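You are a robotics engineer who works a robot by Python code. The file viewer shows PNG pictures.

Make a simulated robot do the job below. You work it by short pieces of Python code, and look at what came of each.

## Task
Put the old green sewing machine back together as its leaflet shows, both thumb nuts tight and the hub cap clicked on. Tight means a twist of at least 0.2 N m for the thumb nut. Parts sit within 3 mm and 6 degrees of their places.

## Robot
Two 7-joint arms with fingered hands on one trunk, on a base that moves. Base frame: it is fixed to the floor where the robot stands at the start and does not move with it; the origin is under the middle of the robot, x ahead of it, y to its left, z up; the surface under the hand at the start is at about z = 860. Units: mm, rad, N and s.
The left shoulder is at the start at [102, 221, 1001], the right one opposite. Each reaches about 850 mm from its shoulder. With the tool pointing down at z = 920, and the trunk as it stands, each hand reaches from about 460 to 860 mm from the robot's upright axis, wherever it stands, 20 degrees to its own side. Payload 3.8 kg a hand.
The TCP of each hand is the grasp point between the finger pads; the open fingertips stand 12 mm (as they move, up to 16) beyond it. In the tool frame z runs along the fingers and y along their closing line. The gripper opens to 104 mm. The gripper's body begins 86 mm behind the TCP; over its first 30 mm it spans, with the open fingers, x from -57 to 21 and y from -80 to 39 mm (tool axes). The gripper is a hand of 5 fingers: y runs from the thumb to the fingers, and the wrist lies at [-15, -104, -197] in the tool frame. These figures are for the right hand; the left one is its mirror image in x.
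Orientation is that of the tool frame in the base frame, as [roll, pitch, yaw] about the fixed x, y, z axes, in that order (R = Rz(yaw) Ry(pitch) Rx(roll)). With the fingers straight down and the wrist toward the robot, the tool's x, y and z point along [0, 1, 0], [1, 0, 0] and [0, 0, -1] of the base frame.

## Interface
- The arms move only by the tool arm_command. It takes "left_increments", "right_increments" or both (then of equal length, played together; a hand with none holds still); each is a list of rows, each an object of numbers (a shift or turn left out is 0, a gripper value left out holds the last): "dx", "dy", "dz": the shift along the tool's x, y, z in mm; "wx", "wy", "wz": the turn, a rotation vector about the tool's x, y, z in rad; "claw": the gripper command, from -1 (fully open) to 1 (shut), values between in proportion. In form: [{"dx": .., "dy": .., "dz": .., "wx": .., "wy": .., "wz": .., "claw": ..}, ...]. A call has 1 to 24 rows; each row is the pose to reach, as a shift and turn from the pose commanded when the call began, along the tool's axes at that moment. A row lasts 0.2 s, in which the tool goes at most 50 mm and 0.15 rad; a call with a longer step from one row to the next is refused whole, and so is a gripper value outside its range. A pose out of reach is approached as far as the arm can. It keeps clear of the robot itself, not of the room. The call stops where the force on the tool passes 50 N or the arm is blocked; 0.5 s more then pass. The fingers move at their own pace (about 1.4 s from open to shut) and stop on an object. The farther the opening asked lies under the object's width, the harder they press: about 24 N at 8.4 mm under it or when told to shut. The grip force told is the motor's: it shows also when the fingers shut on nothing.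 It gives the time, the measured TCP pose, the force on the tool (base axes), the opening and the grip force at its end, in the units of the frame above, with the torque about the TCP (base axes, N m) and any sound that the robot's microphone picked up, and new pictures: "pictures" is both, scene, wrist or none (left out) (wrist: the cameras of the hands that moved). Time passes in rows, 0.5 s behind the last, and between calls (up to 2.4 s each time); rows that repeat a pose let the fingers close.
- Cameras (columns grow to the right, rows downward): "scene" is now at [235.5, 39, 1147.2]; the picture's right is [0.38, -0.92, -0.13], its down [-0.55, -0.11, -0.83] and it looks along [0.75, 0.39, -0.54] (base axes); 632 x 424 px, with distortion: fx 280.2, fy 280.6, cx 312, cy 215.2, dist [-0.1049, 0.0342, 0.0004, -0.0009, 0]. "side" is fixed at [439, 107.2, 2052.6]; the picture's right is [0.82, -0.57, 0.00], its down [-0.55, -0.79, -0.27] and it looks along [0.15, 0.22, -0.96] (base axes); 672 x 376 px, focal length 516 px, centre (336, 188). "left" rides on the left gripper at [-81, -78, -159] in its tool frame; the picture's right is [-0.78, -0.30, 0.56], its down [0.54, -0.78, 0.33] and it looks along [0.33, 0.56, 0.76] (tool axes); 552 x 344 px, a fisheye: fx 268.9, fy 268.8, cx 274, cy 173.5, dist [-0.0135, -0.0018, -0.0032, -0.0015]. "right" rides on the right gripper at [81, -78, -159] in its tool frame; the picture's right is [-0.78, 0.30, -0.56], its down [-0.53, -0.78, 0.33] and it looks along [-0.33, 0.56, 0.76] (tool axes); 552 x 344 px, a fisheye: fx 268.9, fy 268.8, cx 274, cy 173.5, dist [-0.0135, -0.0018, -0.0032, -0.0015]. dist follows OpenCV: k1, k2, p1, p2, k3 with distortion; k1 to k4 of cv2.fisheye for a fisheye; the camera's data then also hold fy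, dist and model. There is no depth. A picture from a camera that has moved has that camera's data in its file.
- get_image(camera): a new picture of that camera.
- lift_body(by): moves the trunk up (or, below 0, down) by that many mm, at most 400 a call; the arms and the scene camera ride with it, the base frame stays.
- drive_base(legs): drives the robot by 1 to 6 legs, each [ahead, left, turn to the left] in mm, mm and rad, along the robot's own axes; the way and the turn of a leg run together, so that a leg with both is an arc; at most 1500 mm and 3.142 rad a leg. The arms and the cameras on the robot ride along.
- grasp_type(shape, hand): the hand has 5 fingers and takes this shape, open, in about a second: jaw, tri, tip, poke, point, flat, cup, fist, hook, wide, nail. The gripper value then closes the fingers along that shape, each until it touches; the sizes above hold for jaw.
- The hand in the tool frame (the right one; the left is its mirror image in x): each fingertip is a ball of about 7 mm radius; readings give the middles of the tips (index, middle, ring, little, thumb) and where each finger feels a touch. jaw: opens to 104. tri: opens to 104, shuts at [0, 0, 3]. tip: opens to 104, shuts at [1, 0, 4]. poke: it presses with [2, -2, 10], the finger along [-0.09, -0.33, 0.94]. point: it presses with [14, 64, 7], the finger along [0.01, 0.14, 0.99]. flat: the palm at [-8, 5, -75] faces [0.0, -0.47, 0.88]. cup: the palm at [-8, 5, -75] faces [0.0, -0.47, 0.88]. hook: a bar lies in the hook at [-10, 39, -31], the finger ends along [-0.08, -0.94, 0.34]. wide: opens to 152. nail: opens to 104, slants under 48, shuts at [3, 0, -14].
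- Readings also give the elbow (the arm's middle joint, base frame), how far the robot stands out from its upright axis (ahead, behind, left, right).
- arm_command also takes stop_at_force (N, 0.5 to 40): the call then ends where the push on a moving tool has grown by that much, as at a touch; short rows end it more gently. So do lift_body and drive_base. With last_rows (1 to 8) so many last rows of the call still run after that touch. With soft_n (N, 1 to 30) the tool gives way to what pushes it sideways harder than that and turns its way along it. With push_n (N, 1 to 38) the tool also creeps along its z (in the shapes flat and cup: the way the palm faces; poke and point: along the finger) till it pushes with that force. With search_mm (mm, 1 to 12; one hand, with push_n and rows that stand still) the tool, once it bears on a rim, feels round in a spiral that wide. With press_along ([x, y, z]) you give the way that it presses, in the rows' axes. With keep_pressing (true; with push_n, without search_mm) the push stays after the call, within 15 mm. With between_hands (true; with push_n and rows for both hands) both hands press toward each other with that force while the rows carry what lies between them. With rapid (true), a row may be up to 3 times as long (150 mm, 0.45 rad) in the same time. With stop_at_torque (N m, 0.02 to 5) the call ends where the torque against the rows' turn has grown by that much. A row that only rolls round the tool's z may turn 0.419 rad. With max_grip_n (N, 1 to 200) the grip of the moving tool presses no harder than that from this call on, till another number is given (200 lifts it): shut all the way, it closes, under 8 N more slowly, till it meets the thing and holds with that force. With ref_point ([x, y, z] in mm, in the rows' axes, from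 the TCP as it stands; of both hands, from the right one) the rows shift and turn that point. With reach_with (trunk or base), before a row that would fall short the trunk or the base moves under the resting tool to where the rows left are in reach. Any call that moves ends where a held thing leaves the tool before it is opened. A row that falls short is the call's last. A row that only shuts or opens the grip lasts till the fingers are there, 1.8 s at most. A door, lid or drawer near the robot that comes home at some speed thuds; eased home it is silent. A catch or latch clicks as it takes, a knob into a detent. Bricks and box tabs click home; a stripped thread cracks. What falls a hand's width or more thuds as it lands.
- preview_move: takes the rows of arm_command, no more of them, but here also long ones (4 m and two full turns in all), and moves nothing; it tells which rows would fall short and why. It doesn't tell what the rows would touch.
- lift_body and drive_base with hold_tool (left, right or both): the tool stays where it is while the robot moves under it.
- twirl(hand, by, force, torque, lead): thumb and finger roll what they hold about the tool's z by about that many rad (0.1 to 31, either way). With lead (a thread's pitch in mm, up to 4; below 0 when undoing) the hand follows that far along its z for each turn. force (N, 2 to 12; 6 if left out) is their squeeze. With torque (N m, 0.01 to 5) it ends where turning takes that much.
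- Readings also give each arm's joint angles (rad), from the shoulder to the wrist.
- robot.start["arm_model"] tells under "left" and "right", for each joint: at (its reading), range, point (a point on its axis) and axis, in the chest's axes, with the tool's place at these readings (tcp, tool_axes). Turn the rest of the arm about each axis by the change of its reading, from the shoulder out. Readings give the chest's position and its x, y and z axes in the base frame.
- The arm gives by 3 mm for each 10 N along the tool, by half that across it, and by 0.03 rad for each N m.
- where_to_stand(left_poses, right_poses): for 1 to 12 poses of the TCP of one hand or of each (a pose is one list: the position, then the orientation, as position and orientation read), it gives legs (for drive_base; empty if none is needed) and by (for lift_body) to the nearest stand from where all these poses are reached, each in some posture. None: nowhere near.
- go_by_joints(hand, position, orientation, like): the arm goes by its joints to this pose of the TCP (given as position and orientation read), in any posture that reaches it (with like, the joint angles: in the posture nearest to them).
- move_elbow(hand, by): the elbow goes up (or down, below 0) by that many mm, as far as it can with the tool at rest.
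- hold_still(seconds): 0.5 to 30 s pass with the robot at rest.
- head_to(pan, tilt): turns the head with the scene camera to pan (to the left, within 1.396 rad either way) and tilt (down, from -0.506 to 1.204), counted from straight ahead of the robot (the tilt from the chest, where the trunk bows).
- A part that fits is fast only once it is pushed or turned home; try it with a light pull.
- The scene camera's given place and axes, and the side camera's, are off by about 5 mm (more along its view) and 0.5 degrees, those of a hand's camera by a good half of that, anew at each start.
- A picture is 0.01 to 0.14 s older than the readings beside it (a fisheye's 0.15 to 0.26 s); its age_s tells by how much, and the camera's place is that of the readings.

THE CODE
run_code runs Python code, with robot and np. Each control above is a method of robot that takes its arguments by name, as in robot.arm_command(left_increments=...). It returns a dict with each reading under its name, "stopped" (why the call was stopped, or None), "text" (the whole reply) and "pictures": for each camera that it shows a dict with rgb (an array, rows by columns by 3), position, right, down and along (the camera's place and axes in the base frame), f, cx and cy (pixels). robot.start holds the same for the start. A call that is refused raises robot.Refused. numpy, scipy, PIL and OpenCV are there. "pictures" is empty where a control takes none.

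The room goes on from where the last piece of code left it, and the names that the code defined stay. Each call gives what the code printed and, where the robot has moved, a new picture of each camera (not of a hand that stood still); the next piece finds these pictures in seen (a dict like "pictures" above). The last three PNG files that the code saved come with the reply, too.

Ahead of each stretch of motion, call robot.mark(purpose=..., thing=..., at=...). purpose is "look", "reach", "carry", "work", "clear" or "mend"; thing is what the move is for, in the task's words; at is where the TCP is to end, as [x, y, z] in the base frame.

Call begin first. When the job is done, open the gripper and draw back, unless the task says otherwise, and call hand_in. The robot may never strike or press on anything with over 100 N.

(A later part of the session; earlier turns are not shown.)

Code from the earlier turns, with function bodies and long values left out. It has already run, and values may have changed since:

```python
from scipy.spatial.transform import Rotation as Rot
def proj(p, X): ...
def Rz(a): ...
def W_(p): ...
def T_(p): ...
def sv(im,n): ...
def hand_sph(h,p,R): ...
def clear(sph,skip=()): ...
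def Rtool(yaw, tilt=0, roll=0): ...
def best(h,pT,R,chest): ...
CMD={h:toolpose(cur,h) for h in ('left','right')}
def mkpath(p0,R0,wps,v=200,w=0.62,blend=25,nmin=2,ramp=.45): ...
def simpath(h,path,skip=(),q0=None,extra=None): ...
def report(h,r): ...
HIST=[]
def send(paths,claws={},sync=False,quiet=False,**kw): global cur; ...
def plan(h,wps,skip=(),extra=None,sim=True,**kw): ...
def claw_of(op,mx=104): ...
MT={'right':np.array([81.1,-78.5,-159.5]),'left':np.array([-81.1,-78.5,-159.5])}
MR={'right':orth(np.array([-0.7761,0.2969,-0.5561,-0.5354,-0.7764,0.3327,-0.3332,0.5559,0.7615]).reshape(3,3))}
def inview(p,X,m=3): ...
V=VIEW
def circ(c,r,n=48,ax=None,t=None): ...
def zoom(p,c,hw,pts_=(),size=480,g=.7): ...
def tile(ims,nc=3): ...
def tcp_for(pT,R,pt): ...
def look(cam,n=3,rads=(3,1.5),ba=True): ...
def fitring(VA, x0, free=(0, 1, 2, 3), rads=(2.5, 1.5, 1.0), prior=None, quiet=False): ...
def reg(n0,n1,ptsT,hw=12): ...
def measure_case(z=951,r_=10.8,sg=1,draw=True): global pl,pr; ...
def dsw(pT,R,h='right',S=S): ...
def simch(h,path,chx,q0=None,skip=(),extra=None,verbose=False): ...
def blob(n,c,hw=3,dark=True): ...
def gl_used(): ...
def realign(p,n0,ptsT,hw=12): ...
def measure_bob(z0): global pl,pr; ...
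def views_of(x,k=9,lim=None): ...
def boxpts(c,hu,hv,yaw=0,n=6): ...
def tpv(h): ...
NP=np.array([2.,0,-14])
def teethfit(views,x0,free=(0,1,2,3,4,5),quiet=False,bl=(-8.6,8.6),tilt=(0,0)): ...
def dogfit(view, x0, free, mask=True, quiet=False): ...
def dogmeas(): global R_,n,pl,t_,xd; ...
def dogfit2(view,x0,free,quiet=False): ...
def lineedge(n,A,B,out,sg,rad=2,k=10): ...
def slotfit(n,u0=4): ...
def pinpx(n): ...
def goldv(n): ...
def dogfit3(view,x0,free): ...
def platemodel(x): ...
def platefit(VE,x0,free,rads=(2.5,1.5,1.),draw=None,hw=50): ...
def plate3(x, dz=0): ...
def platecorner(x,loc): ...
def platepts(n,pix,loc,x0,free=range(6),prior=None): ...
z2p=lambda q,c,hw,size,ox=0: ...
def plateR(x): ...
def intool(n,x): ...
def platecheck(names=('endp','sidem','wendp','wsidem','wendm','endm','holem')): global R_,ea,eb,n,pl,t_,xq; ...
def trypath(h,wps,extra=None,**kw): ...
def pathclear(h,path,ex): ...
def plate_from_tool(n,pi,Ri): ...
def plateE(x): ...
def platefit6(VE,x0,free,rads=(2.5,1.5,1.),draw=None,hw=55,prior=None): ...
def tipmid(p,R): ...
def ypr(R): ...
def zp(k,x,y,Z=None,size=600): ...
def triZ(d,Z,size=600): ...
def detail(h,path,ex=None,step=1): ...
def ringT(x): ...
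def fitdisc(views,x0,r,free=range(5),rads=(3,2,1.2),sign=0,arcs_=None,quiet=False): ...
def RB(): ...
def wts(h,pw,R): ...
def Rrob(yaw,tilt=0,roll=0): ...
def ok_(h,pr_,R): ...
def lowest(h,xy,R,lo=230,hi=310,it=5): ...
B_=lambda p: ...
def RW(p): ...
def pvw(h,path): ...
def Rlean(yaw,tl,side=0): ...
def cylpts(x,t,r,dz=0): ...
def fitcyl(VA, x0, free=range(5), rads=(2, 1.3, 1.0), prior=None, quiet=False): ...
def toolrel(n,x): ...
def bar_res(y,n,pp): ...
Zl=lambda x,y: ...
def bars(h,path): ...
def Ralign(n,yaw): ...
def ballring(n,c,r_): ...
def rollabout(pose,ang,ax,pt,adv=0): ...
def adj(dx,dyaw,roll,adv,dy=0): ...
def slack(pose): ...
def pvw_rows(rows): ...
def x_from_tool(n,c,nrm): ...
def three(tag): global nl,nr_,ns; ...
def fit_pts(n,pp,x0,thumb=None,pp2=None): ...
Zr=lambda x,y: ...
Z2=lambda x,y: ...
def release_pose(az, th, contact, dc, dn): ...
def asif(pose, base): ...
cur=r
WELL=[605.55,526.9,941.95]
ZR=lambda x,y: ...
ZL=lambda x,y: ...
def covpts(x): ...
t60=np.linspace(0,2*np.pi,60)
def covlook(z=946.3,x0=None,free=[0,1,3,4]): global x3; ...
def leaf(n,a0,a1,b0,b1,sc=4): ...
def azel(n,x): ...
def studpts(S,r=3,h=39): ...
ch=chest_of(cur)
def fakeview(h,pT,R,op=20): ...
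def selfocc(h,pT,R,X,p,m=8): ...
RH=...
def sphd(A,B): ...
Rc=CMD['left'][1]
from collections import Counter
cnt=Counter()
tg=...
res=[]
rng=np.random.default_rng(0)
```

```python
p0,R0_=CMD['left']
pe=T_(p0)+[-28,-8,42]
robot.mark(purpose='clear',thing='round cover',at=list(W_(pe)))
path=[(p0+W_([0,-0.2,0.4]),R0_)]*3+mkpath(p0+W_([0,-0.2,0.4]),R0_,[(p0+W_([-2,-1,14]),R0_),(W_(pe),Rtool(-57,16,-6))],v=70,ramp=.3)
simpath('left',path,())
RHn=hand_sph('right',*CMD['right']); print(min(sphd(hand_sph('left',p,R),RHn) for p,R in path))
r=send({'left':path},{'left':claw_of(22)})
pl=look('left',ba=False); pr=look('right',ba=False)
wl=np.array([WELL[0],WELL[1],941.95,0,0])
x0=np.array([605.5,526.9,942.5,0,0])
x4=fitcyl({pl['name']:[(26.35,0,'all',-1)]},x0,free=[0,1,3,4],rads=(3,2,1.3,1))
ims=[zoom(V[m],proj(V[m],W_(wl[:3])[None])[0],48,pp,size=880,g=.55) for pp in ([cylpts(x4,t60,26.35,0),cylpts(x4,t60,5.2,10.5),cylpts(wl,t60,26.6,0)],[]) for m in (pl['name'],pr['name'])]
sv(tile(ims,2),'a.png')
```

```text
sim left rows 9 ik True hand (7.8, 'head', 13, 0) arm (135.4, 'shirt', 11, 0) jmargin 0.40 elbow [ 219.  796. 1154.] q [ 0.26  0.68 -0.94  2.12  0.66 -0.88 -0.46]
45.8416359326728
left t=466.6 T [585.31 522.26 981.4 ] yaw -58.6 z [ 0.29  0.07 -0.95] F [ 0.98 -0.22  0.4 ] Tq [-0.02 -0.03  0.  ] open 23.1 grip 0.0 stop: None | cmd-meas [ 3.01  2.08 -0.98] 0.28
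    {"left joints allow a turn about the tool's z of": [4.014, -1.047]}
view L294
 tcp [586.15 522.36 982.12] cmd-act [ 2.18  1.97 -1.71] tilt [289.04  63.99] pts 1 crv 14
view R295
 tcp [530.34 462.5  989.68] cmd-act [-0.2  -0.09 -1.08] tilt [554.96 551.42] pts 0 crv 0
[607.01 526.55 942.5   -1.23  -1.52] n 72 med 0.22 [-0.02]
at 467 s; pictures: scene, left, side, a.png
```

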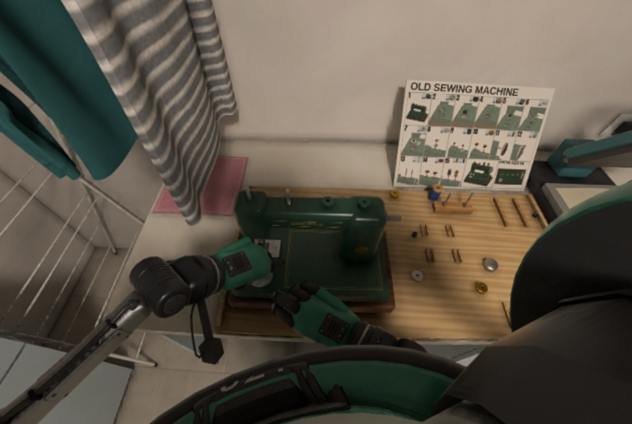

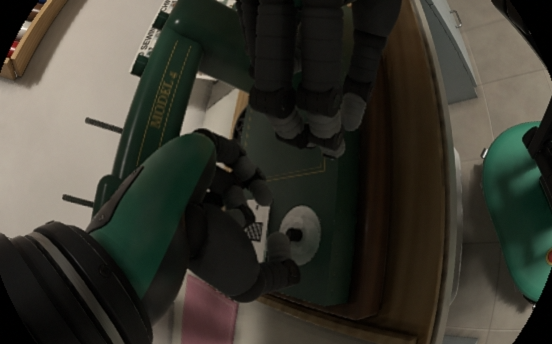

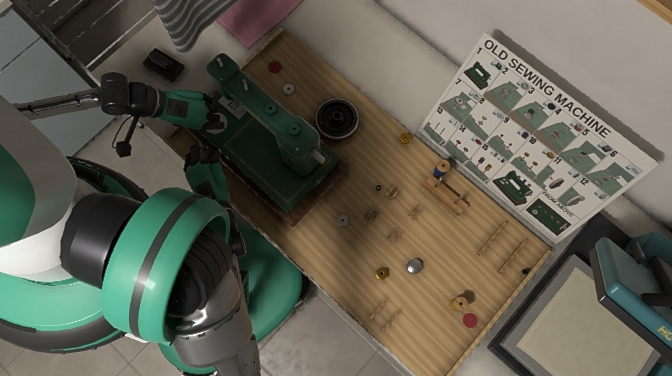

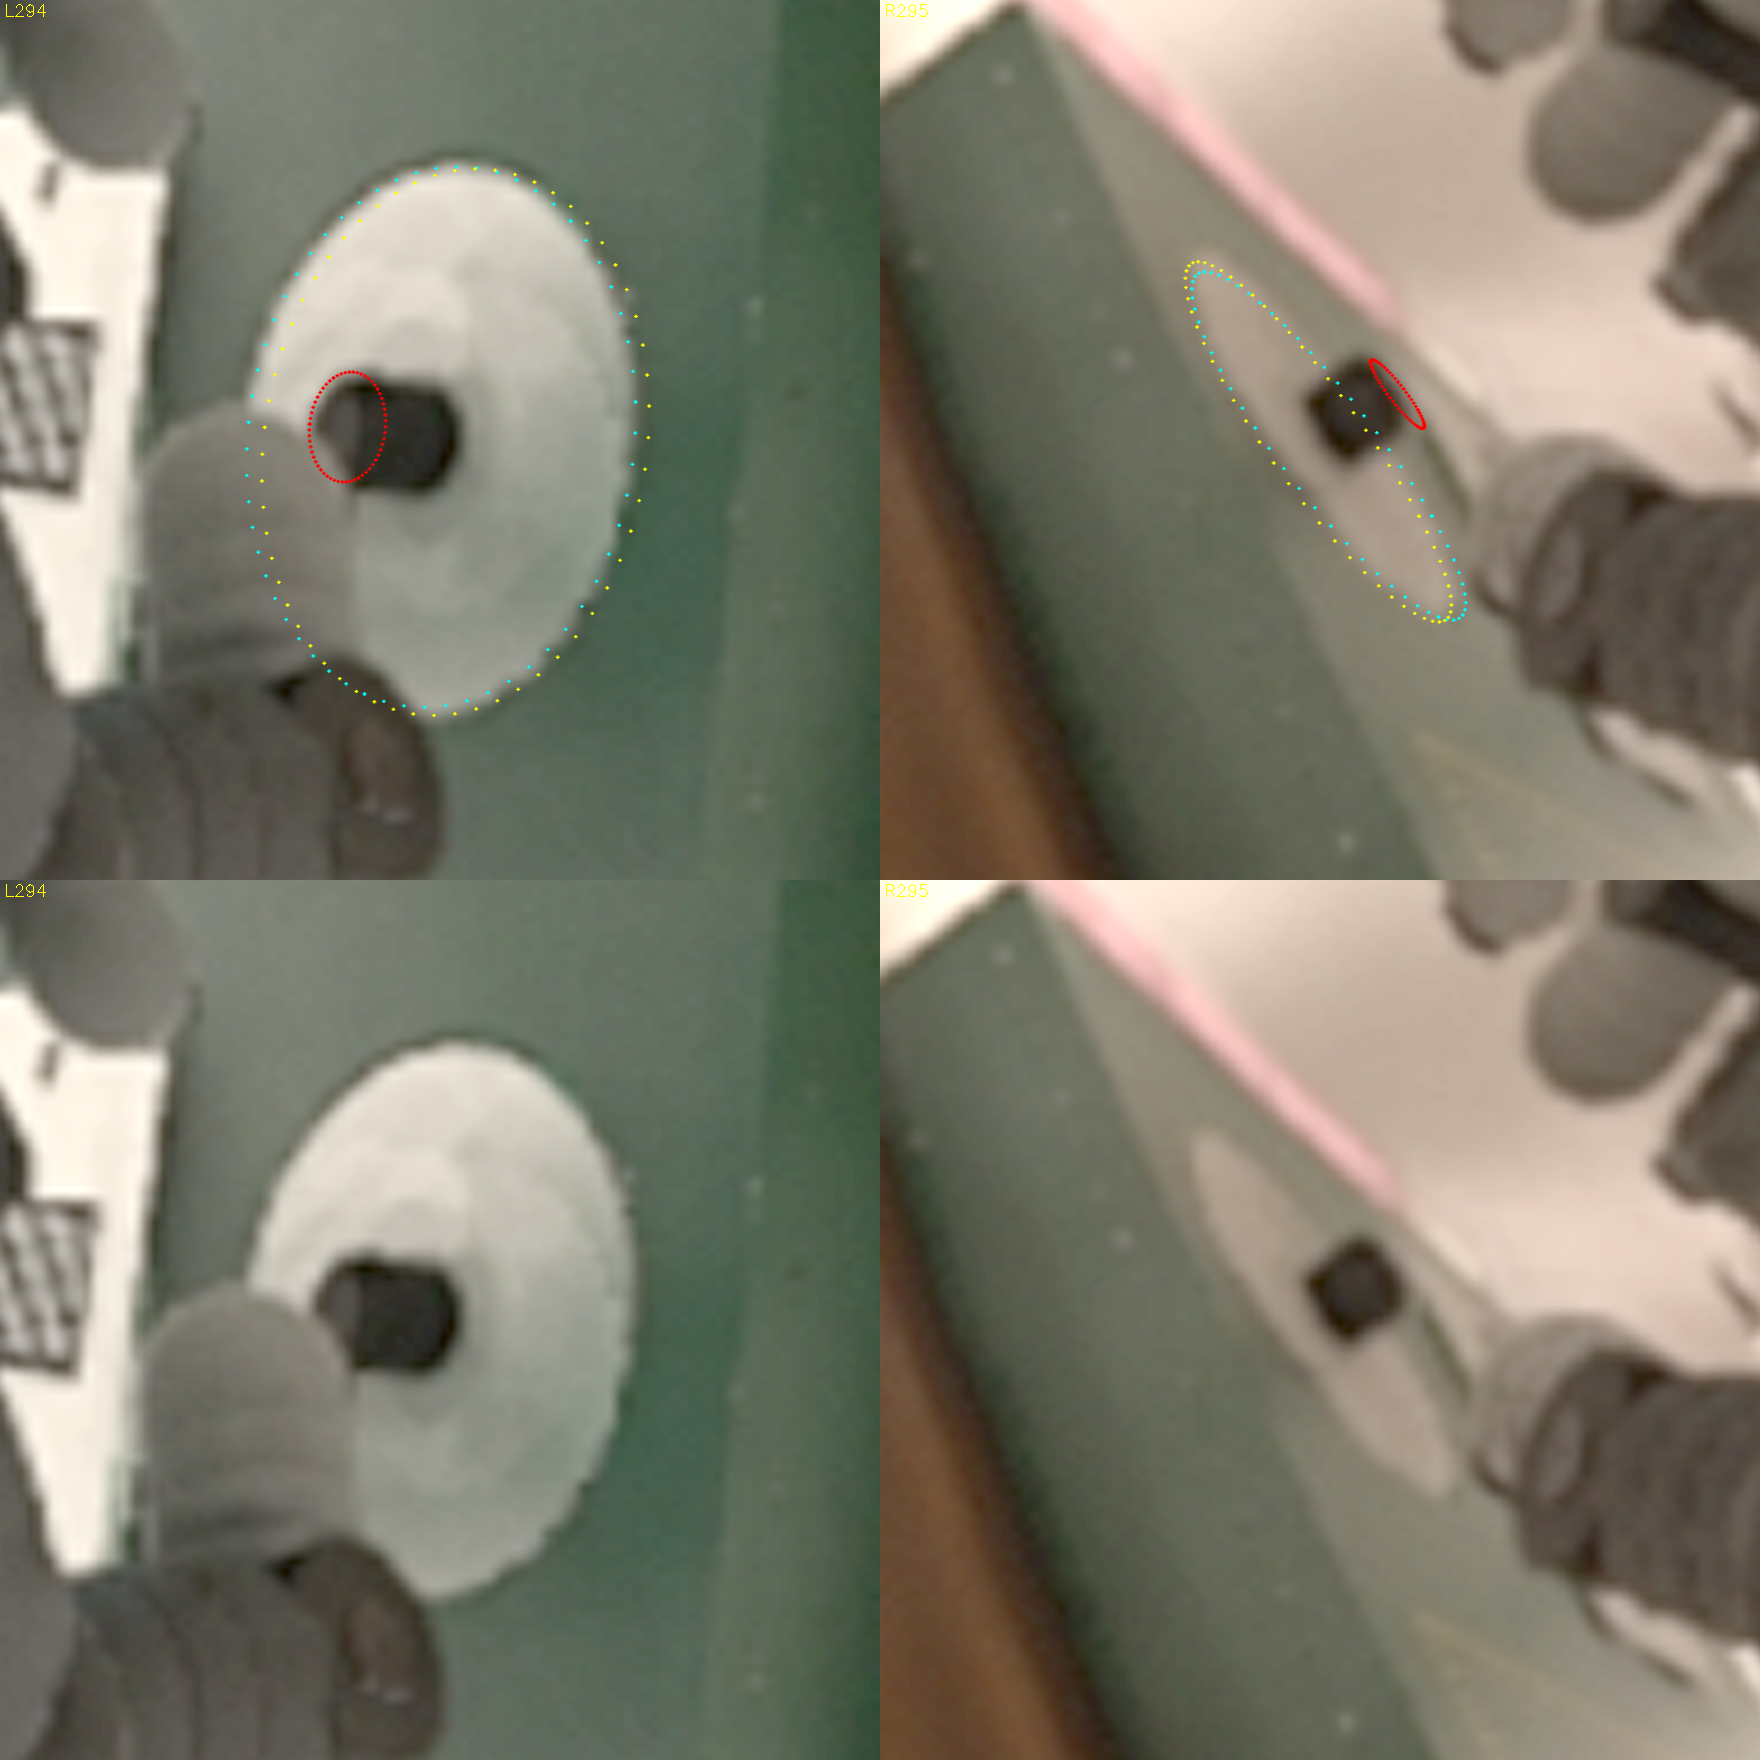

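```python
def pick_views(x,k=4,maxd=520):
    sel=[]
    for n in views_of(np.array(x,float)):
        a=azel(n,np.array(x,float))
        if a[0]<maxd and all(abs(a[1]-b[1])>8 or abs(a[2]-b[2])>8 for m,b in sel): sel.append((n,a))
        if len(sel)==k: break
    return sel
ims=[]
for nm,x,hw in [('discR',[646,165,876],24),('discL',[803,491.5,876],24),('spring1',[763,156,880],20),('nut1',[613,16,880],24)]:
    sel=pick_views(x); print(nm,sel)
    row=[zoom(V[n],proj(V[n],W_(x)),hw*V[n]['f']/a[0],[np.array([W_(x)])],size=440) for n,a in sel]
    ims+=row+[np.zeros((440,440,3),np.uint8)]*(4-len(row))
sv(tile(ims,4),'a.png')
```

```text
discR [('L192', (258, -162, 42)), ('R7', (465, 39, 77)), ('L294', (485, 120, 28)), ('S0', (511, -156, 31))]
discL [('R107', (173, -130, 52)), ('R105', (200, -117, 60)), ('R15', (297, -114, 75)), ('L19', (304, -162, 40))]
spring1 [('L192', (347, -171, 29)), ('R7', (457, 116, 80))]
nut1 [('L193', (243, 149, 44)), ('S0', (451, -176, 35))]
at 467 s; pictures: a.png
```

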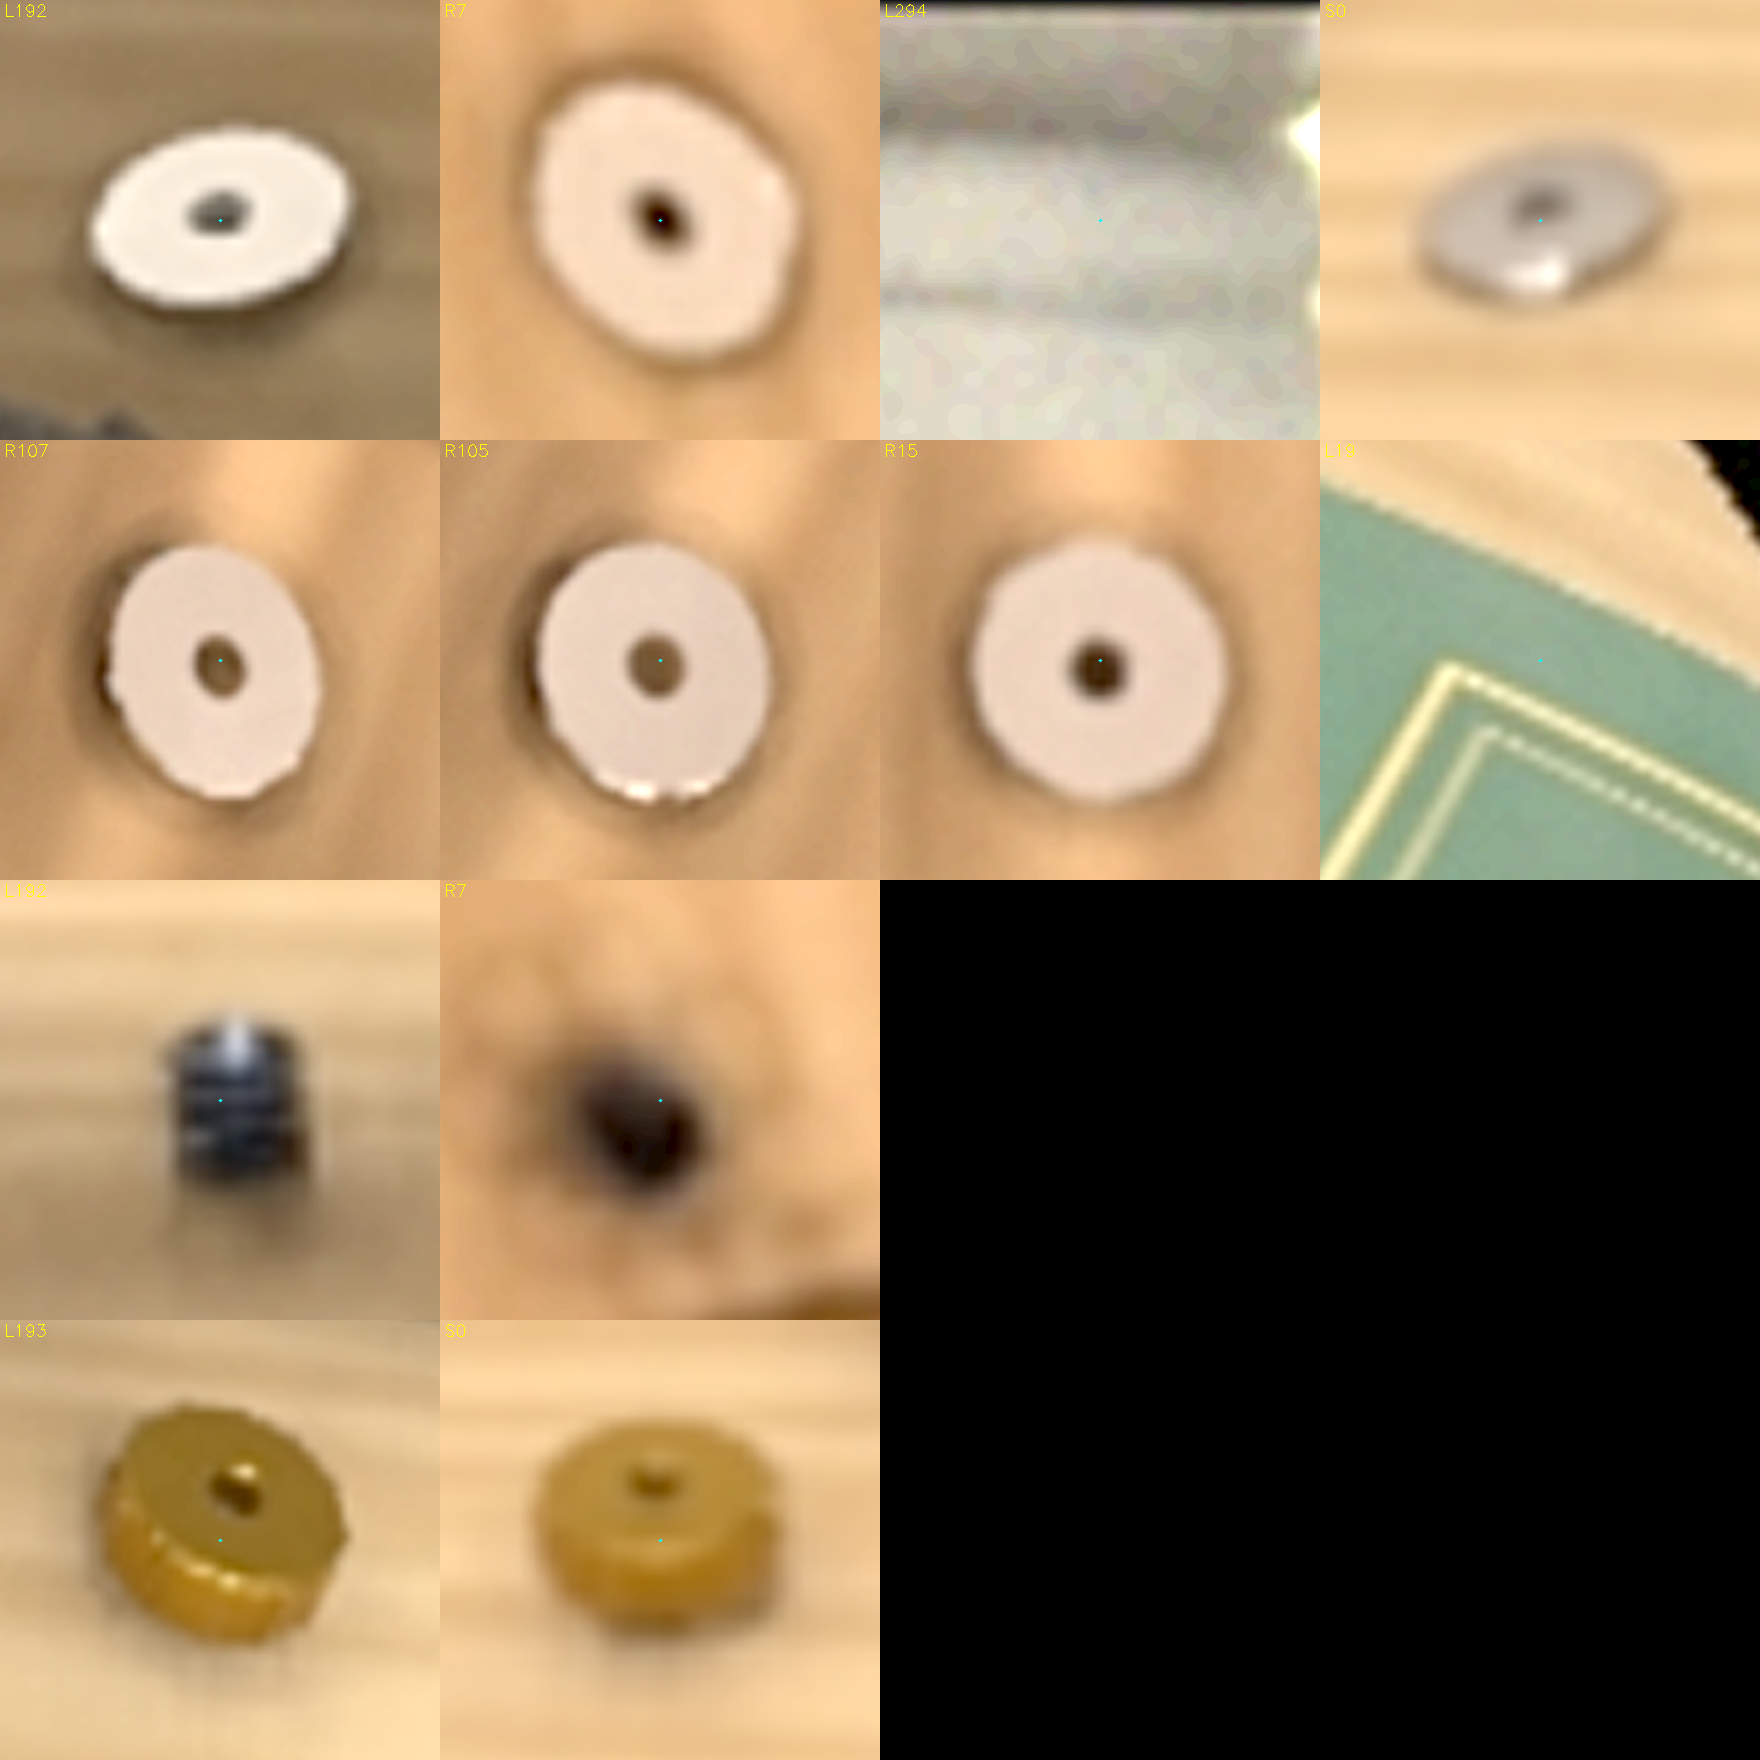

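```python
VA={n:[(0,360,-1)] for n in ('R107','R105','R15')}
xo=fitring(VA,[803,491.5,876.5,14]); xi=fitring({n:[(0,360,1)] for n in VA},[xo[0],xo[1],xo[2],3.3],rads=(1.5,1,1))
xr=fitring({n:[(0,360,-1)] for n in ('L192','R7')},[646,165,876.5,14])
def side_pts(x,r,dz): return circ(W_(np.r_[x[:2],x[2]+dz]),r,t=t60)
ims=[zoom(V[n],proj(V[n],W_(xo[:3])),20*V[n]['f']/azel(n,xo[:3])[0],[side_pts(xo,xo[3],0),side_pts(xo,xo[3],-4),side_pts(xo,xi[3],0)],size=880,g=.5) for n in ('R107','R105')]
sv(np.hstack(ims),'a.png')
print(CMD['right'][0],ypr(CMD['right'][1]),cur['right_joint angles'],T_(cur['right_elbow']))
Rd=Rtool(60)
pD=tcp_for([646,165,873],Rd,NP+[0,0,8])
print(pD)
pathR=plan('right',[([528,400,1010],Rtool(70,0,-30)),([560,260,1010],Rtool(65,0,-12)),([625,175,960],Rd),(pD+[0,0,35],Rd)],v=200)
detail('right',pathR)
```

```text
[802.94 490.29 876.33  13.93] n 270 med 0.18 [('R107', 0.01), ('R105', -0.05), ('R15', 0.05)]
[802.57 489.98 877.26   3.13] n 270 med 0.15 [('R107', -0.1), ('R105', -0.09), ('R15', 0.5)]
[646.44 165.09 876.44  14.08] n 180 med 0.15 [('L192', -0.08), ('R7', 0.11)]
[414.47 568.41 988.6 ] (np.float64(81.2), np.float64(-36.4), np.float64(-45.2)) [-0.801, 0.522, -0.431, 2.149, 0.052, 0.276, -0.368] [ 271.29   14.63 1181.8 ]
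[647.73 164.   867.  ]
 sim right rows 15 ik True hand (34.0, 'plinth', 15, 14) arm (161.7, 'bed', 11, 0) jmargin 0.01 elbow [ 309.  -21. 1206.] q [-0.82  0.63  0.39  1.98  1.28 -0.86 -0.96]
 preview: every row is in reach
0 [530. 459. 990.] (60.5, 'bed', 24)  (161.7, 'bed') [-0.81  0.54 -0.42  2.17  0.07  0.25 -0.35] m0.34 dsw 343 
1 [530. 449. 993.] (64.2, 'bed', 24)  (166.1, 'bed') [-0.83  0.61 -0.39  2.23  0.11  0.17 -0.29] m0.29 dsw 329 
2 [529. 434. 998.] (69.9, 'bed', 24)  (174.2, 'bed') [-0.86  0.71 -0.34  2.31  0.18  0.07 -0.21] m0.21 dsw 312 
3 [ 529.  418. 1004.] (75.4, 'pillar', 13)  (178.5, 'pillar') [-0.88  0.83 -0.28  2.37  0.26 -0.01 -0.12] m0.14 dsw 299 
4 [ 529.  402. 1009.] (66.1, 'pillar', 13)  (171.9, 'pillar') [-0.92  0.96 -0.19  2.42  0.36 -0.07 -0.02] m0.09 dsw 290 
5 [ 535.  370. 1010.] (56.7, 'pillar', 13)  (178.2, 'pillar') [-1.09  1.05  0.    2.46  0.42 -0.08  0.04] m0.05 dsw 285 
6 [ 543.  334. 1010.] (46.8, 'pillar', 13)  (193.6, 'pillar') [-1.14  0.6   0.22  2.49  1.29 -0.51 -1.  ] m0.01 dsw 285 
7 [ 551.  297. 1010.] (38.2, 'pillar', 13)  (205.3, 'pillar') [-1.14  0.47  0.36  2.5   1.3  -0.71 -1.01] m0.01 dsw 289 
8 [ 561.  262. 1008.] (44.9, 'pillar', 13)  (215.1, 'pillar') [-1.13  0.42  0.47  2.49  1.3  -0.83 -0.99] m0.02 dsw 298 
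9 [580. 234. 995.] (41.7, 'shaft', 13)  (213.7, 'pillar') [-1.09  0.47  0.51  2.41  1.29 -0.87 -0.93] m0.07 dsw 320 
10 [601. 207. 979.] (39.8, 'shaft', 12)  (207.5, 'shaft') [-1.03  0.53  0.53  2.33  1.27 -0.9  -0.89] m0.12 dsw 346 
11 [621. 181. 962.] (45.3, 'shaft', 11)  (201.4, 'shaft') [-0.97  0.59  0.53  2.23  1.25 -0.93 -0.86] m0.18 dsw 373 
12 [636. 170. 932.] (46.5, 'bed', 15)  (191.1, 'shaft') [-0.9   0.62  0.46  2.1   1.26 -0.9  -0.9 ] m0.26 dsw 404 
13 [645. 165. 910.] (37.5, 'plinth', 15)  (184.9, 'shaft') [-0.84  0.63  0.4   2.01  1.27 -0.87 -0.95] m0.31 dsw 426 
14 [648. 164. 902.] (34.0, 'plinth', 15)  (183.4, 'shaft') [-0.82  0.63  0.39  1.98  1.28 -0.86 -0.96] m0.34 dsw 433
at 467 s; pictures: scene, side, a.png
```

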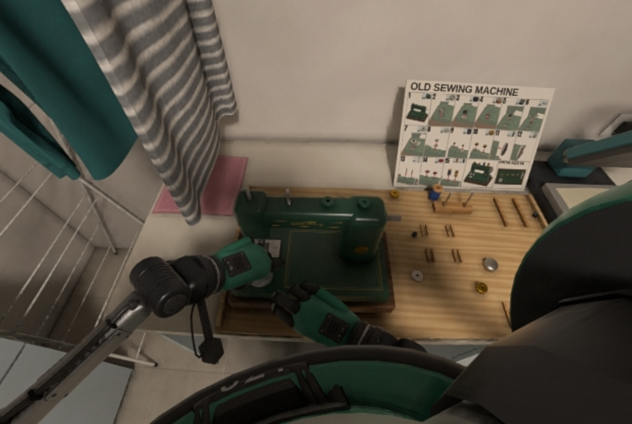

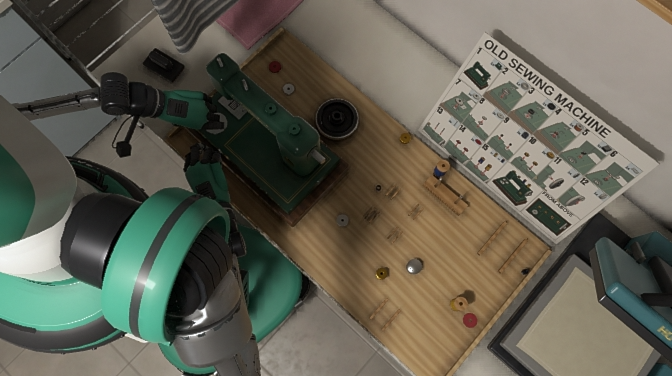

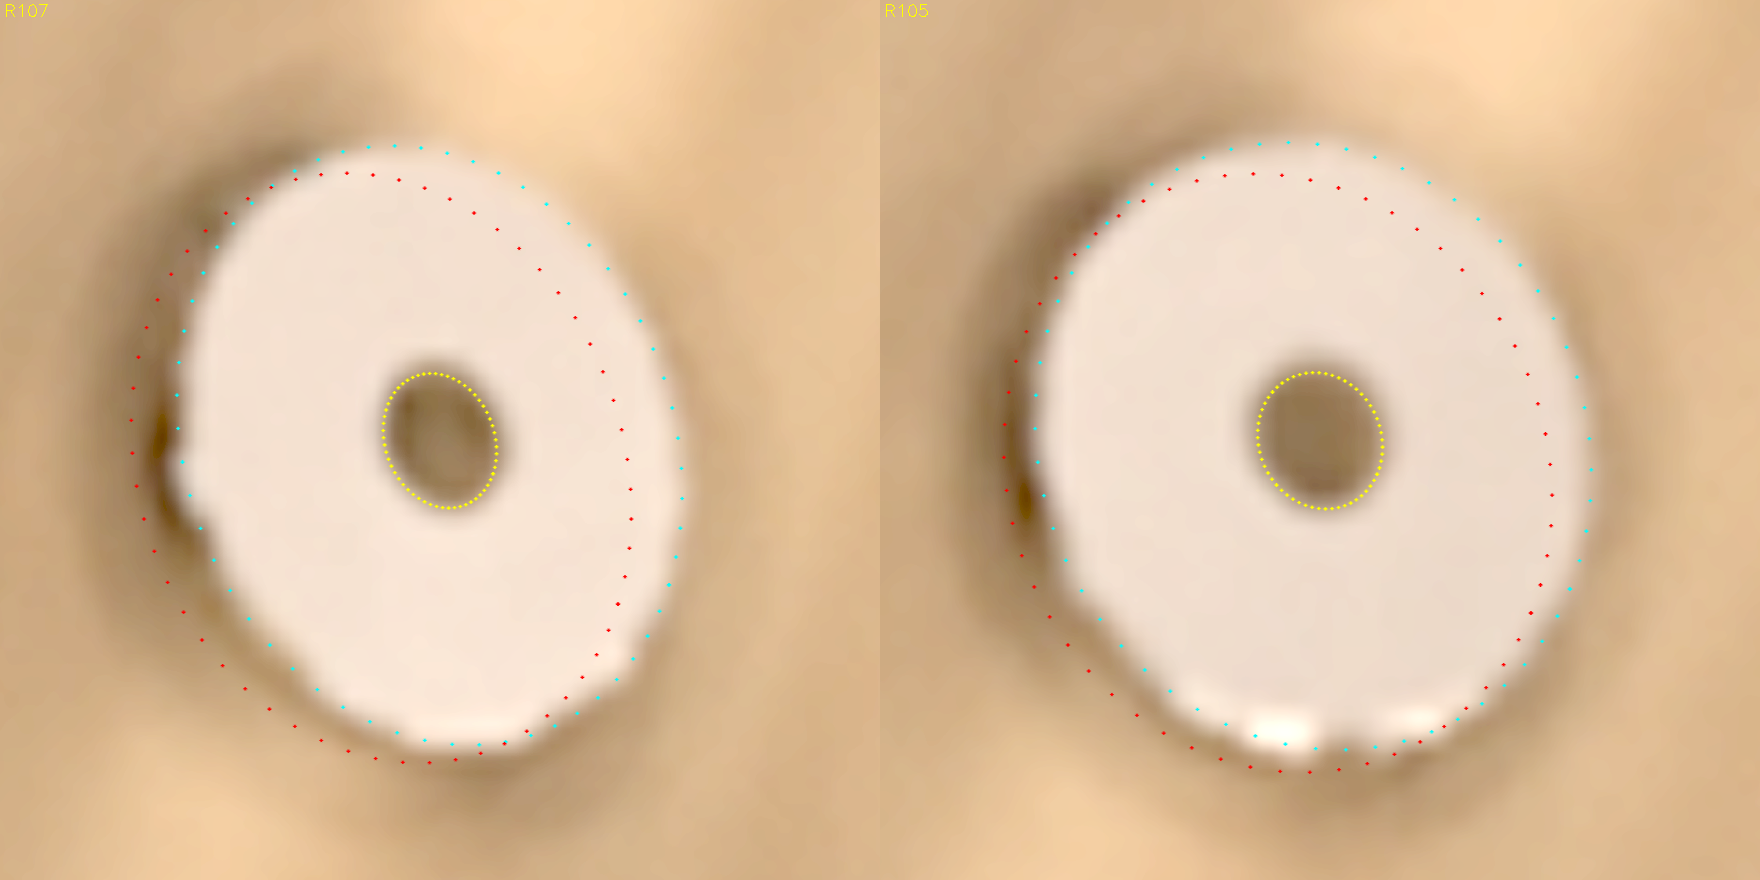

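```python
Rd=Rtool(70); DR=np.array([646.4,165.1,873.])
NT=np.array([2,0,-6.])   # nail tips' midpoint, right hand
pD=tcp_for(DR,Rd,NT)
pathR=plan('right',[([530,400,990],Rtool(76,-18,-40)),([555,255,975],Rtool(72,-4,-32)),([615,180,945],Rtool(70,0,-10)),(pD+[0,0,55],Rd)],v=200)
detail('right',pathR)
RvL=Rtool(-50,-46,-20); pvL=np.array([495,580,1180])-T_(RvL@MT['left']); print(pvL)
pL=plan('left',[([560,500,1015],Rtool(-55,-10,-14)),(pvL,RvL)],v=120,w=.5)
pathL=[CMD['left']]*3+pL
detail('left',pathL,step=2)
n_=max(len(pathR),len(pathL)); print([round(sphd(hand_sph('left',*pathL[min(i,len(pathL)-1)]),hand_sph('right',*pathR[min(i,len(pathR)-1)]))) for i in range(n_)])
p=fakeview('left',pvL,RvL); print(proj(p,tg).round(),selfocc('left',pvL,RvL,tg,p),sphd(hand_sph('left',W_(pvL),RvL),RH))
```

```text
sim right rows 13 ik True hand (43.3, 'bed', 24, 5) arm (157.4, 'bed', 11, 1) jmargin 0.01 elbow [ 623.   58. 1449.] q [-1.05  2.28 -0.39  1.98  1.5   0.62 -0.14]
 preview: every row is in reach
0 [530. 456. 989.] (59.2, 'bed', 24)  (159.0, 'bed') [-0.8   0.57 -0.42  2.16  0.06  0.27 -0.35] m0.35 dsw 345 
1 [530. 437. 989.] (58.9, 'bed', 24)  (157.4, 'bed') [-0.82  0.7  -0.39  2.2   0.09  0.25 -0.28] m0.31 dsw 340 
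2 [530. 408. 990.] (58.3, 'bed', 24)  (162.6, 'bed') [-0.85  0.9  -0.33  2.24  0.14  0.25 -0.2 ] m0.27 dsw 336 
3 [535. 373. 987.] (54.3, 'bed', 24)  (176.6, 'bed') [-0.97  1.03 -0.2   2.25  0.21  0.3  -0.13] m0.18 dsw 341 
4 [541. 335. 983.] (48.7, 'bed', 24)  (195.0, 'table') [-1.14  1.11 -0.03  2.24  0.29  0.37 -0.08] m0.01 dsw 352 
5 [548. 298. 979.] (43.3, 'bed', 24)  (204.4, 'table') [-1.14  1.73 -0.26  2.21  1.18  0.82 -0.62] m0.01 dsw 366 
6 [555. 261. 975.] (49.1, 'bed', 24)  (210.3, 'table') [-1.09  1.9  -0.41  2.16  1.25  0.97 -0.52] m0.06 dsw 383 
7 [571. 235. 967.] (60.9, 'bed', 24)  (216.1, 'shaft') [-1.04  2.   -0.48  2.15  1.32  0.96 -0.44] m0.12 dsw 391 
8 [589. 212. 958.] (54.0, 'bed', 15)  (211.2, 'shaft') [-1.    2.09 -0.51  2.13  1.39  0.91 -0.37] m0.15 dsw 398 
9 [608. 190. 949.] (51.3, 'bed', 15)  (206.3, 'shaft') [-0.99  2.17 -0.51  2.09  1.43  0.83 -0.28] m0.16 dsw 409 
10 [628. 174. 936.] (48.3, 'bed', 15)  (194.2, 'shaft') [-1.01  2.23 -0.46  2.04  1.47  0.73 -0.2 ] m0.14 dsw 421 
11 [643. 167. 925.] (46.4, 'bed', 15)  (182.2, 'shaft') [-1.04  2.27 -0.41  2.    1.49  0.65 -0.16] m0.11 dsw 430 
12 [648. 164. 922.] (46.2, 'plinth', 15)  (178.1, 'shaft') [-1.05  2.28 -0.39  1.98  1.5   0.62 -0.14] m0.10 dsw 434 
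[ 552.84  461.03 1036.2 ]
 sim left rows 14 ik True hand (24.9, 'head', 13, 10) arm (92.8, 'shirt', 11, 13) jmargin 0.40 elbow [ 228.  777. 1140.] q [ 0.24  0.59 -0.76  1.87  1.65 -0.99 -0.35]
 preview: every row is in reach
0 [588. 524. 980.] (24.9, 'head', 13)  (136.6, 'shirt') [ 0.26  0.68 -0.94  2.12  0.66 -0.88 -0.46] m0.40 dsw 342 
2 [588. 524. 980.] (24.9, 'head', 13)  (136.6, 'shirt') [ 0.26  0.68 -0.94  2.12  0.66 -0.88 -0.46] m0.40 dsw 342 
4 [583. 520. 987.] (25.7, 'head', 13)  (132.2, 'shirt') [ 0.28  0.69 -0.92  2.12  0.76 -0.89 -0.46] m0.40 dsw 344 
6 [ 572.  510. 1000.] (27.8, 'head', 13)  (124.0, 'shirt') [ 0.29  0.71 -0.88  2.1   0.99 -0.91 -0.46] m0.41 dsw 349 
8 [ 561.  500. 1014.] (30.3, 'head', 13)  (116.8, 'shirt') [ 0.29  0.71 -0.84  2.07  1.2  -0.93 -0.46] m0.44 dsw 358 
10 [ 558.  489. 1021.] (27.4, 'head', 13)  (106.7, 'shirt') [ 0.29  0.68 -0.82  2.02  1.35 -0.95 -0.44] m0.50 dsw 374 
12 [ 556.  478. 1027.] (25.2, 'head', 13)  (98.6, 'shirt') [ 0.27  0.64 -0.79  1.95  1.48 -0.97 -0.4 ] m0.56 dsw 390 
14 [ 554.  466. 1033.] (25.2, 'head', 13)  (93.8, 'shirt') [ 0.25  0.6  -0.77  1.89  1.6  -0.98 -0.37] m0.62 dsw 405 
16 [ 553.  461. 1036.] (26.0, 'head', 13)  (92.8, 'shirt') [ 0.24  0.59 -0.76  1.87  1.65 -0.99 -0.35] m0.65 dsw 411 
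[50, 57, 75, 99, 127, 155, 185, 204, 223, 245, 261, 265, 266, 264, 261, 260, 259]
[[162.  35.]
 [164.  94.]
 [ 79.  55.]
 [ 88. 112.]
 [223.  62.]
 [262.  54.]
 [268.   6.]] 19.013532767703737 36.780092439181786
at 467 s; pictures: scene, side
```

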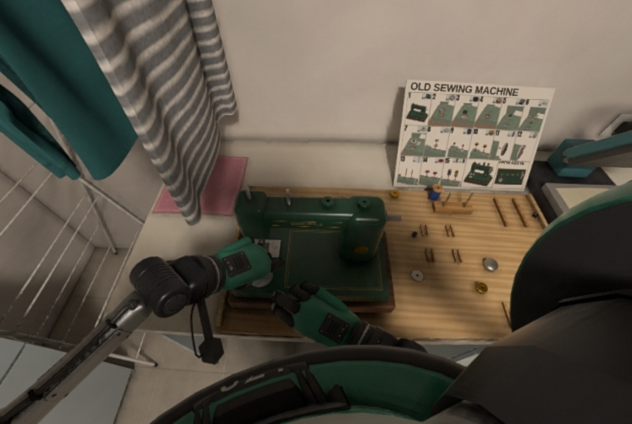

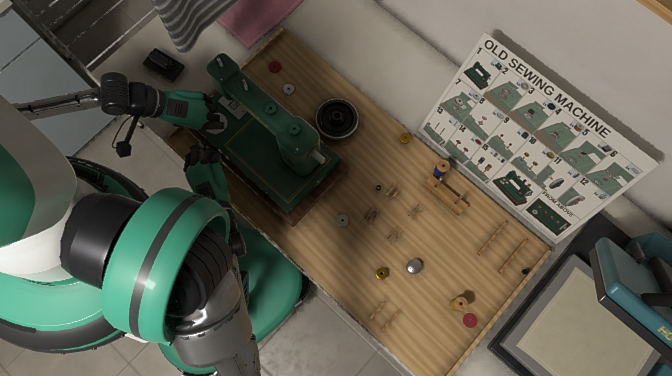

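```python
Rd=Rtool(75); pD=tcp_for(DR,Rd,NT)
for W in ([([548,400,992],Rtool(92,-18,-36)),([562,262,978],Rtool(95,-6,-24)),([615,180,945],Rtool(84,0,-8)),(pD+[0,0,55],Rd)],
          [([550,400,985],Rtool(95,-24,-30)),([572,262,972],Rtool(98,-14,-16)),([618,180,945],Rtool(86,-4,-5)),(pD+[0,0,55],Rd)]):
    pathR=plan('right',W,v=200); detail('right',pathR)
```

```text
sim right rows 15 ik True hand (36.6, 'pillar', 13, 7) arm (129.9, 'pillar', 11, 4) jmargin 0.30 elbow [ 561.  -20. 1430.] q [-0.78  1.94 -0.41  1.96  0.79  0.31  0.27]
 preview: every row is in reach
0 [531. 459. 989.] (58.3, 'bed', 24)  (157.2, 'bed') [-0.79  0.56 -0.43  2.15  0.06  0.26 -0.35] m0.36 dsw 346 
1 [534. 450. 989.] (55.5, 'bed', 24)  (149.4, 'bed') [-0.76  0.68 -0.43  2.18  0.08  0.24 -0.28] m0.33 dsw 343 
2 [538. 435. 990.] (51.9, 'bed', 24)  (143.3, 'bed') [-0.7   0.87 -0.44  2.21  0.12  0.23 -0.19] m0.31 dsw 343 
3 [542. 421. 991.] (49.3, 'bed', 24)  (143.7, 'bed') [-0.62  1.06 -0.48  2.22  0.15  0.24 -0.09] m0.30 dsw 345 
4 [546. 406. 992.] (47.9, 'bed', 24)  (129.9, 'pillar') [-0.49  1.23 -0.57  2.21  0.14  0.28  0.03] m0.30 dsw 351 
5 [550. 379. 990.] (46.2, 'bed', 24)  (132.4, 'shaft') [-0.47  1.37 -0.58  2.21  0.16  0.34  0.11] m0.31 dsw 357 
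6 [554. 341. 986.] (43.8, 'bed', 24)  (145.0, 'shaft') [-0.6   1.53 -0.48  2.2   0.33  0.41  0.05] m0.32 dsw 366 
7 [558. 303. 982.] (36.6, 'pillar', 13)  (160.4, 'shaft') [-0.68  1.72 -0.47  2.17  0.54  0.52 -0.04] m0.34 dsw 377 
8 [563. 266. 978.] (38.7, 'pillar', 13)  (177.2, 'shaft') [-0.67  1.85 -0.54  2.14  0.61  0.6  -0.02] m0.38 dsw 392 
9 [578. 237. 968.] (42.2, 'shaft', 13)  (187.2, 'shaft') [-0.66  1.9  -0.57  2.1   0.66  0.6   0.02] m0.41 dsw 403 
10 [596. 210. 957.] (44.0, 'shaft', 13)  (194.2, 'shaft') [-0.67  1.94 -0.57  2.06  0.7   0.56  0.08] m0.45 dsw 415 
11 [613. 185. 946.] (49.2, 'bed', 15)  (199.1, 'shaft') [-0.69  1.97 -0.55  2.02  0.73  0.51  0.16] m0.46 dsw 427 
12 [632. 172. 934.] (46.5, 'bed', 15)  (193.5, 'shaft') [-0.73  1.96 -0.49  1.98  0.76  0.41  0.22] m0.42 dsw 434 
13 [644. 167. 925.] (45.7, 'bed', 15)  (187.2, 'shaft') [-0.77  1.94 -0.43  1.96  0.78  0.34  0.25] m0.39 dsw 439 
14 [648. 165. 922.] (45.9, 'plinth', 15)  (185.0, 'shaft') [-0.78  1.94 -0.41  1.96  0.79  0.31  0.27] m0.37 dsw 440 
 sim right rows 15 ik True hand (35.0, 'pillar', 13, 8) arm (127.7, 'pillar', 11, 5) jmargin 0.25 elbow [ 578.   -3. 1437.] q [-0.87  2.02 -0.38  1.96  1.    0.37  0.11]
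 preview: every row is in reach
0 [531. 459. 988.] (58.2, 'bed', 24)  (157.7, 'bed') [-0.79  0.56 -0.43  2.16  0.06  0.26 -0.35] m0.36 dsw 346 
1 [534. 450. 988.] (54.8, 'bed', 24)  (151.0, 'bed') [-0.76  0.67 -0.43  2.18  0.07  0.22 -0.31] m0.33 dsw 342 
2 [538. 437. 987.] (50.5, 'bed', 24)  (146.0, 'bed') [-0.71  0.84 -0.43  2.22  0.09  0.18 -0.24] m0.30 dsw 339 
3 [543. 423. 986.] (47.0, 'bed', 24)  (146.7, 'bed') [-0.64  1.01 -0.46  2.24  0.11  0.16 -0.17] m0.28 dsw 338 
4 [547. 410. 986.] (44.8, 'bed', 24)  (132.2, 'pillar') [-0.52  1.19 -0.54  2.25  0.12  0.16 -0.09] m0.27 dsw 339 
5 [552. 388. 984.] (43.1, 'bed', 24)  (127.7, 'pillar') [-0.43  1.34 -0.61  2.25  0.13  0.19 -0.  ] m0.26 dsw 342 
6 [558. 349. 980.] (41.0, 'bed', 24)  (143.2, 'shaft') [-0.65  1.49 -0.41  2.26  0.31  0.23 -0.08] m0.25 dsw 347 
7 [564. 310. 977.] (39.4, 'bed', 24)  (155.5, 'shaft') [-0.71  1.73 -0.42  2.25  0.75  0.35 -0.38] m0.26 dsw 355 
8 [571. 271. 973.] (35.0, 'pillar', 13)  (170.5, 'shaft') [-0.67  1.88 -0.52  2.22  0.84  0.45 -0.36] m0.29 dsw 367 
9 [585. 240. 965.] (39.5, 'pillar', 13)  (180.2, 'shaft') [-0.67  1.95 -0.55  2.18  0.88  0.47 -0.29] m0.33 dsw 382 
10 [601. 211. 955.] (38.8, 'shaft', 13)  (187.2, 'shaft') [-0.69  2.   -0.55  2.13  0.91  0.47 -0.18] m0.39 dsw 398 
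11 [617. 184. 945.] (45.8, 'bed', 15)  (192.9, 'shaft') [-0.74  2.04 -0.53  2.06  0.93  0.47 -0.07] m0.41 dsw 415 
12 [633. 172. 933.] (44.9, 'bed', 15)  (188.9, 'shaft') [-0.8   2.03 -0.46  2.01  0.97  0.42  0.03] m0.35 dsw 429 
13 [645. 166. 925.] (45.3, 'bed', 15)  (184.8, 'shaft') [-0.85  2.02 -0.4   1.97  0.99  0.39  0.09] m0.30 dsw 437 
14 [648. 165. 922.] (45.9, 'plinth', 15)  (183.4, 'shaft') [-0.87  2.02 -0.38  1.96  1.    0.37  0.11] m0.28 dsw 440
at 467 s; pictures: scene, side
```

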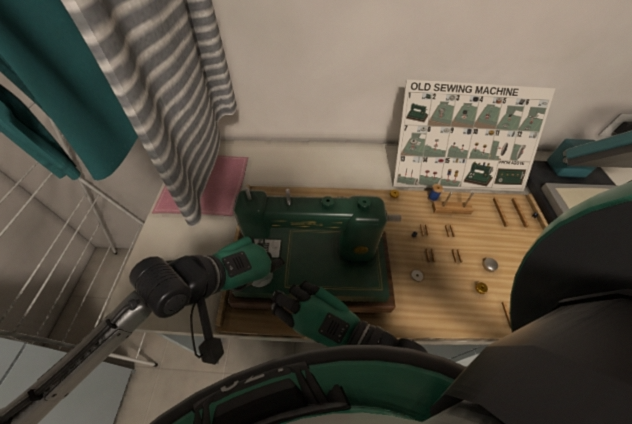

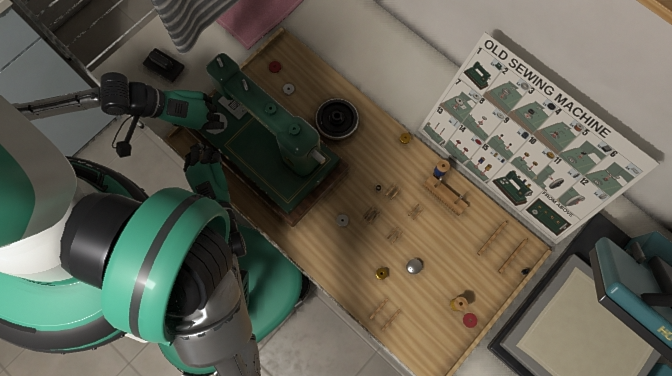

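```python
RvL=Rtool(-47,-50,-23); pvL=np.array([493,576,1180])-T_(RvL@MT['left'])
p=fakeview('left',pvL,RvL); print(pvL,proj(p,tg).round().tolist(),selfocc('left',pvL,RvL,tg,p),sphd(hand_sph('left',W_(pvL),RvL),RH))
pathR=plan('right',[([548,400,992],Rtool(92,-18,-36)),([562,262,978],Rtool(95,-6,-24)),([615,180,945],Rtool(84,0,-8)),(pD+[0,0,55],Rd)],v=180)
pL=plan('left',[([560,500,1015],Rtool(-55,-10,-14)),(pvL,RvL)],v=120,w=.55)
pathL=[CMD['left']]*3+pL
n_=max(len(pathR),len(pathL)); dmin=min([round(sphd(hand_sph('left',*pathL[min(i,len(pathL)-1)]),hand_sph('right',*pathR[min(i,len(pathR)-1)]))) for i in range(n_)]); cmin=min(clear(hand_sph('left',*q))[0] for q in pathL); print(dmin,cmin)
assert dmin>30 and cmin>18
robot.mark(purpose='reach',thing='tension disc (first silver disc)',at=list(W_(pD)))
r=send({'right':pathR,'left':pathL})
r=robot.grasp_type(shape='nail',hand='right'); cur=r; HIST.append(r); report('right',r)
pr=look('right'); pl=look('left')
```

```text
[ 557.84  452.45 1043.22] [[179.0, 38.0], [175.0, 98.0], [93.0, 49.0], [96.0, 107.0], [237.0, 72.0], [278.0, 68.0], [288.0, 21.0]] 14.414339960169773 34.23607392316305
 sim right rows 15 ik True hand (37.1, 'pillar', 13, 7) arm (128.8, 'pillar', 11, 4) jmargin 0.30 elbow [ 560.  -20. 1430.] q [-0.78  1.93 -0.41  1.96  0.78  0.31  0.27]
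 preview: every row is in reach
 sim left rows 14 ik True hand (24.5, 'head', 13, 9) arm (102.7, 'shirt', 11, 10) jmargin 0.40 elbow [ 216.  771. 1135.] q [ 0.18  0.58 -0.74  1.89  1.66 -0.91 -0.31]
 preview: every row is in reach
48 24.5
right t=470.3 T [649.71 163.56 922.7 ] yaw 75.0 z [ 0.  0. -1.] F [0.02 0.1  0.2 ] Tq [-0.02 -0.02 -0.02] open 17.5 grip 0.1 stop: None | cmd-meas [-1.38  1.02 -0.7 ] 0.16
    {"left joints allow a turn about the tool's z of": [2.793, -2.967], "right joints allow a turn about the tool's z of": [0.175, -1.047]}
left t=470.3 T [ 555.1   450.68 1042.9 ] yaw -29.1 z [-0.25 -0.77 -0.59] F [ 0.69 -0.57 -0.3 ] Tq [-0.   -0.01  0.01] open 23.1 grip 0.1 stop: None | cmd-meas [2.74 1.77 0.32] 0.36
    {"left joints allow a turn about the tool's z of": [2.793, -2.967], "right joints allow a turn about the tool's z of": [0.175, -1.047]}
right t=471.2 T [649.68 163.88 922.8 ] yaw 75.0 z [ 0.  0. -1.] F [0.05 1.12 0.6 ] Tq [-0.02  0.03 -0.01] open 91.8 grip 0.0 stop: None | cmd-meas [-1.35  0.7  -0.8 ] 0.16
view R296
 tcp [648.68 164.75 922.86] cmd-act [-0.35 -0.16 -0.86] tilt [1.55 2.89] pts 2 crv 48
view L297
 tcp [ 555.15  450.67 1043.11] cmd-act [2.69 1.78 0.11] tilt [-254.17 -763.43] pts 6 crv 0
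at 475 s; pictures: scene, right, left, side
```

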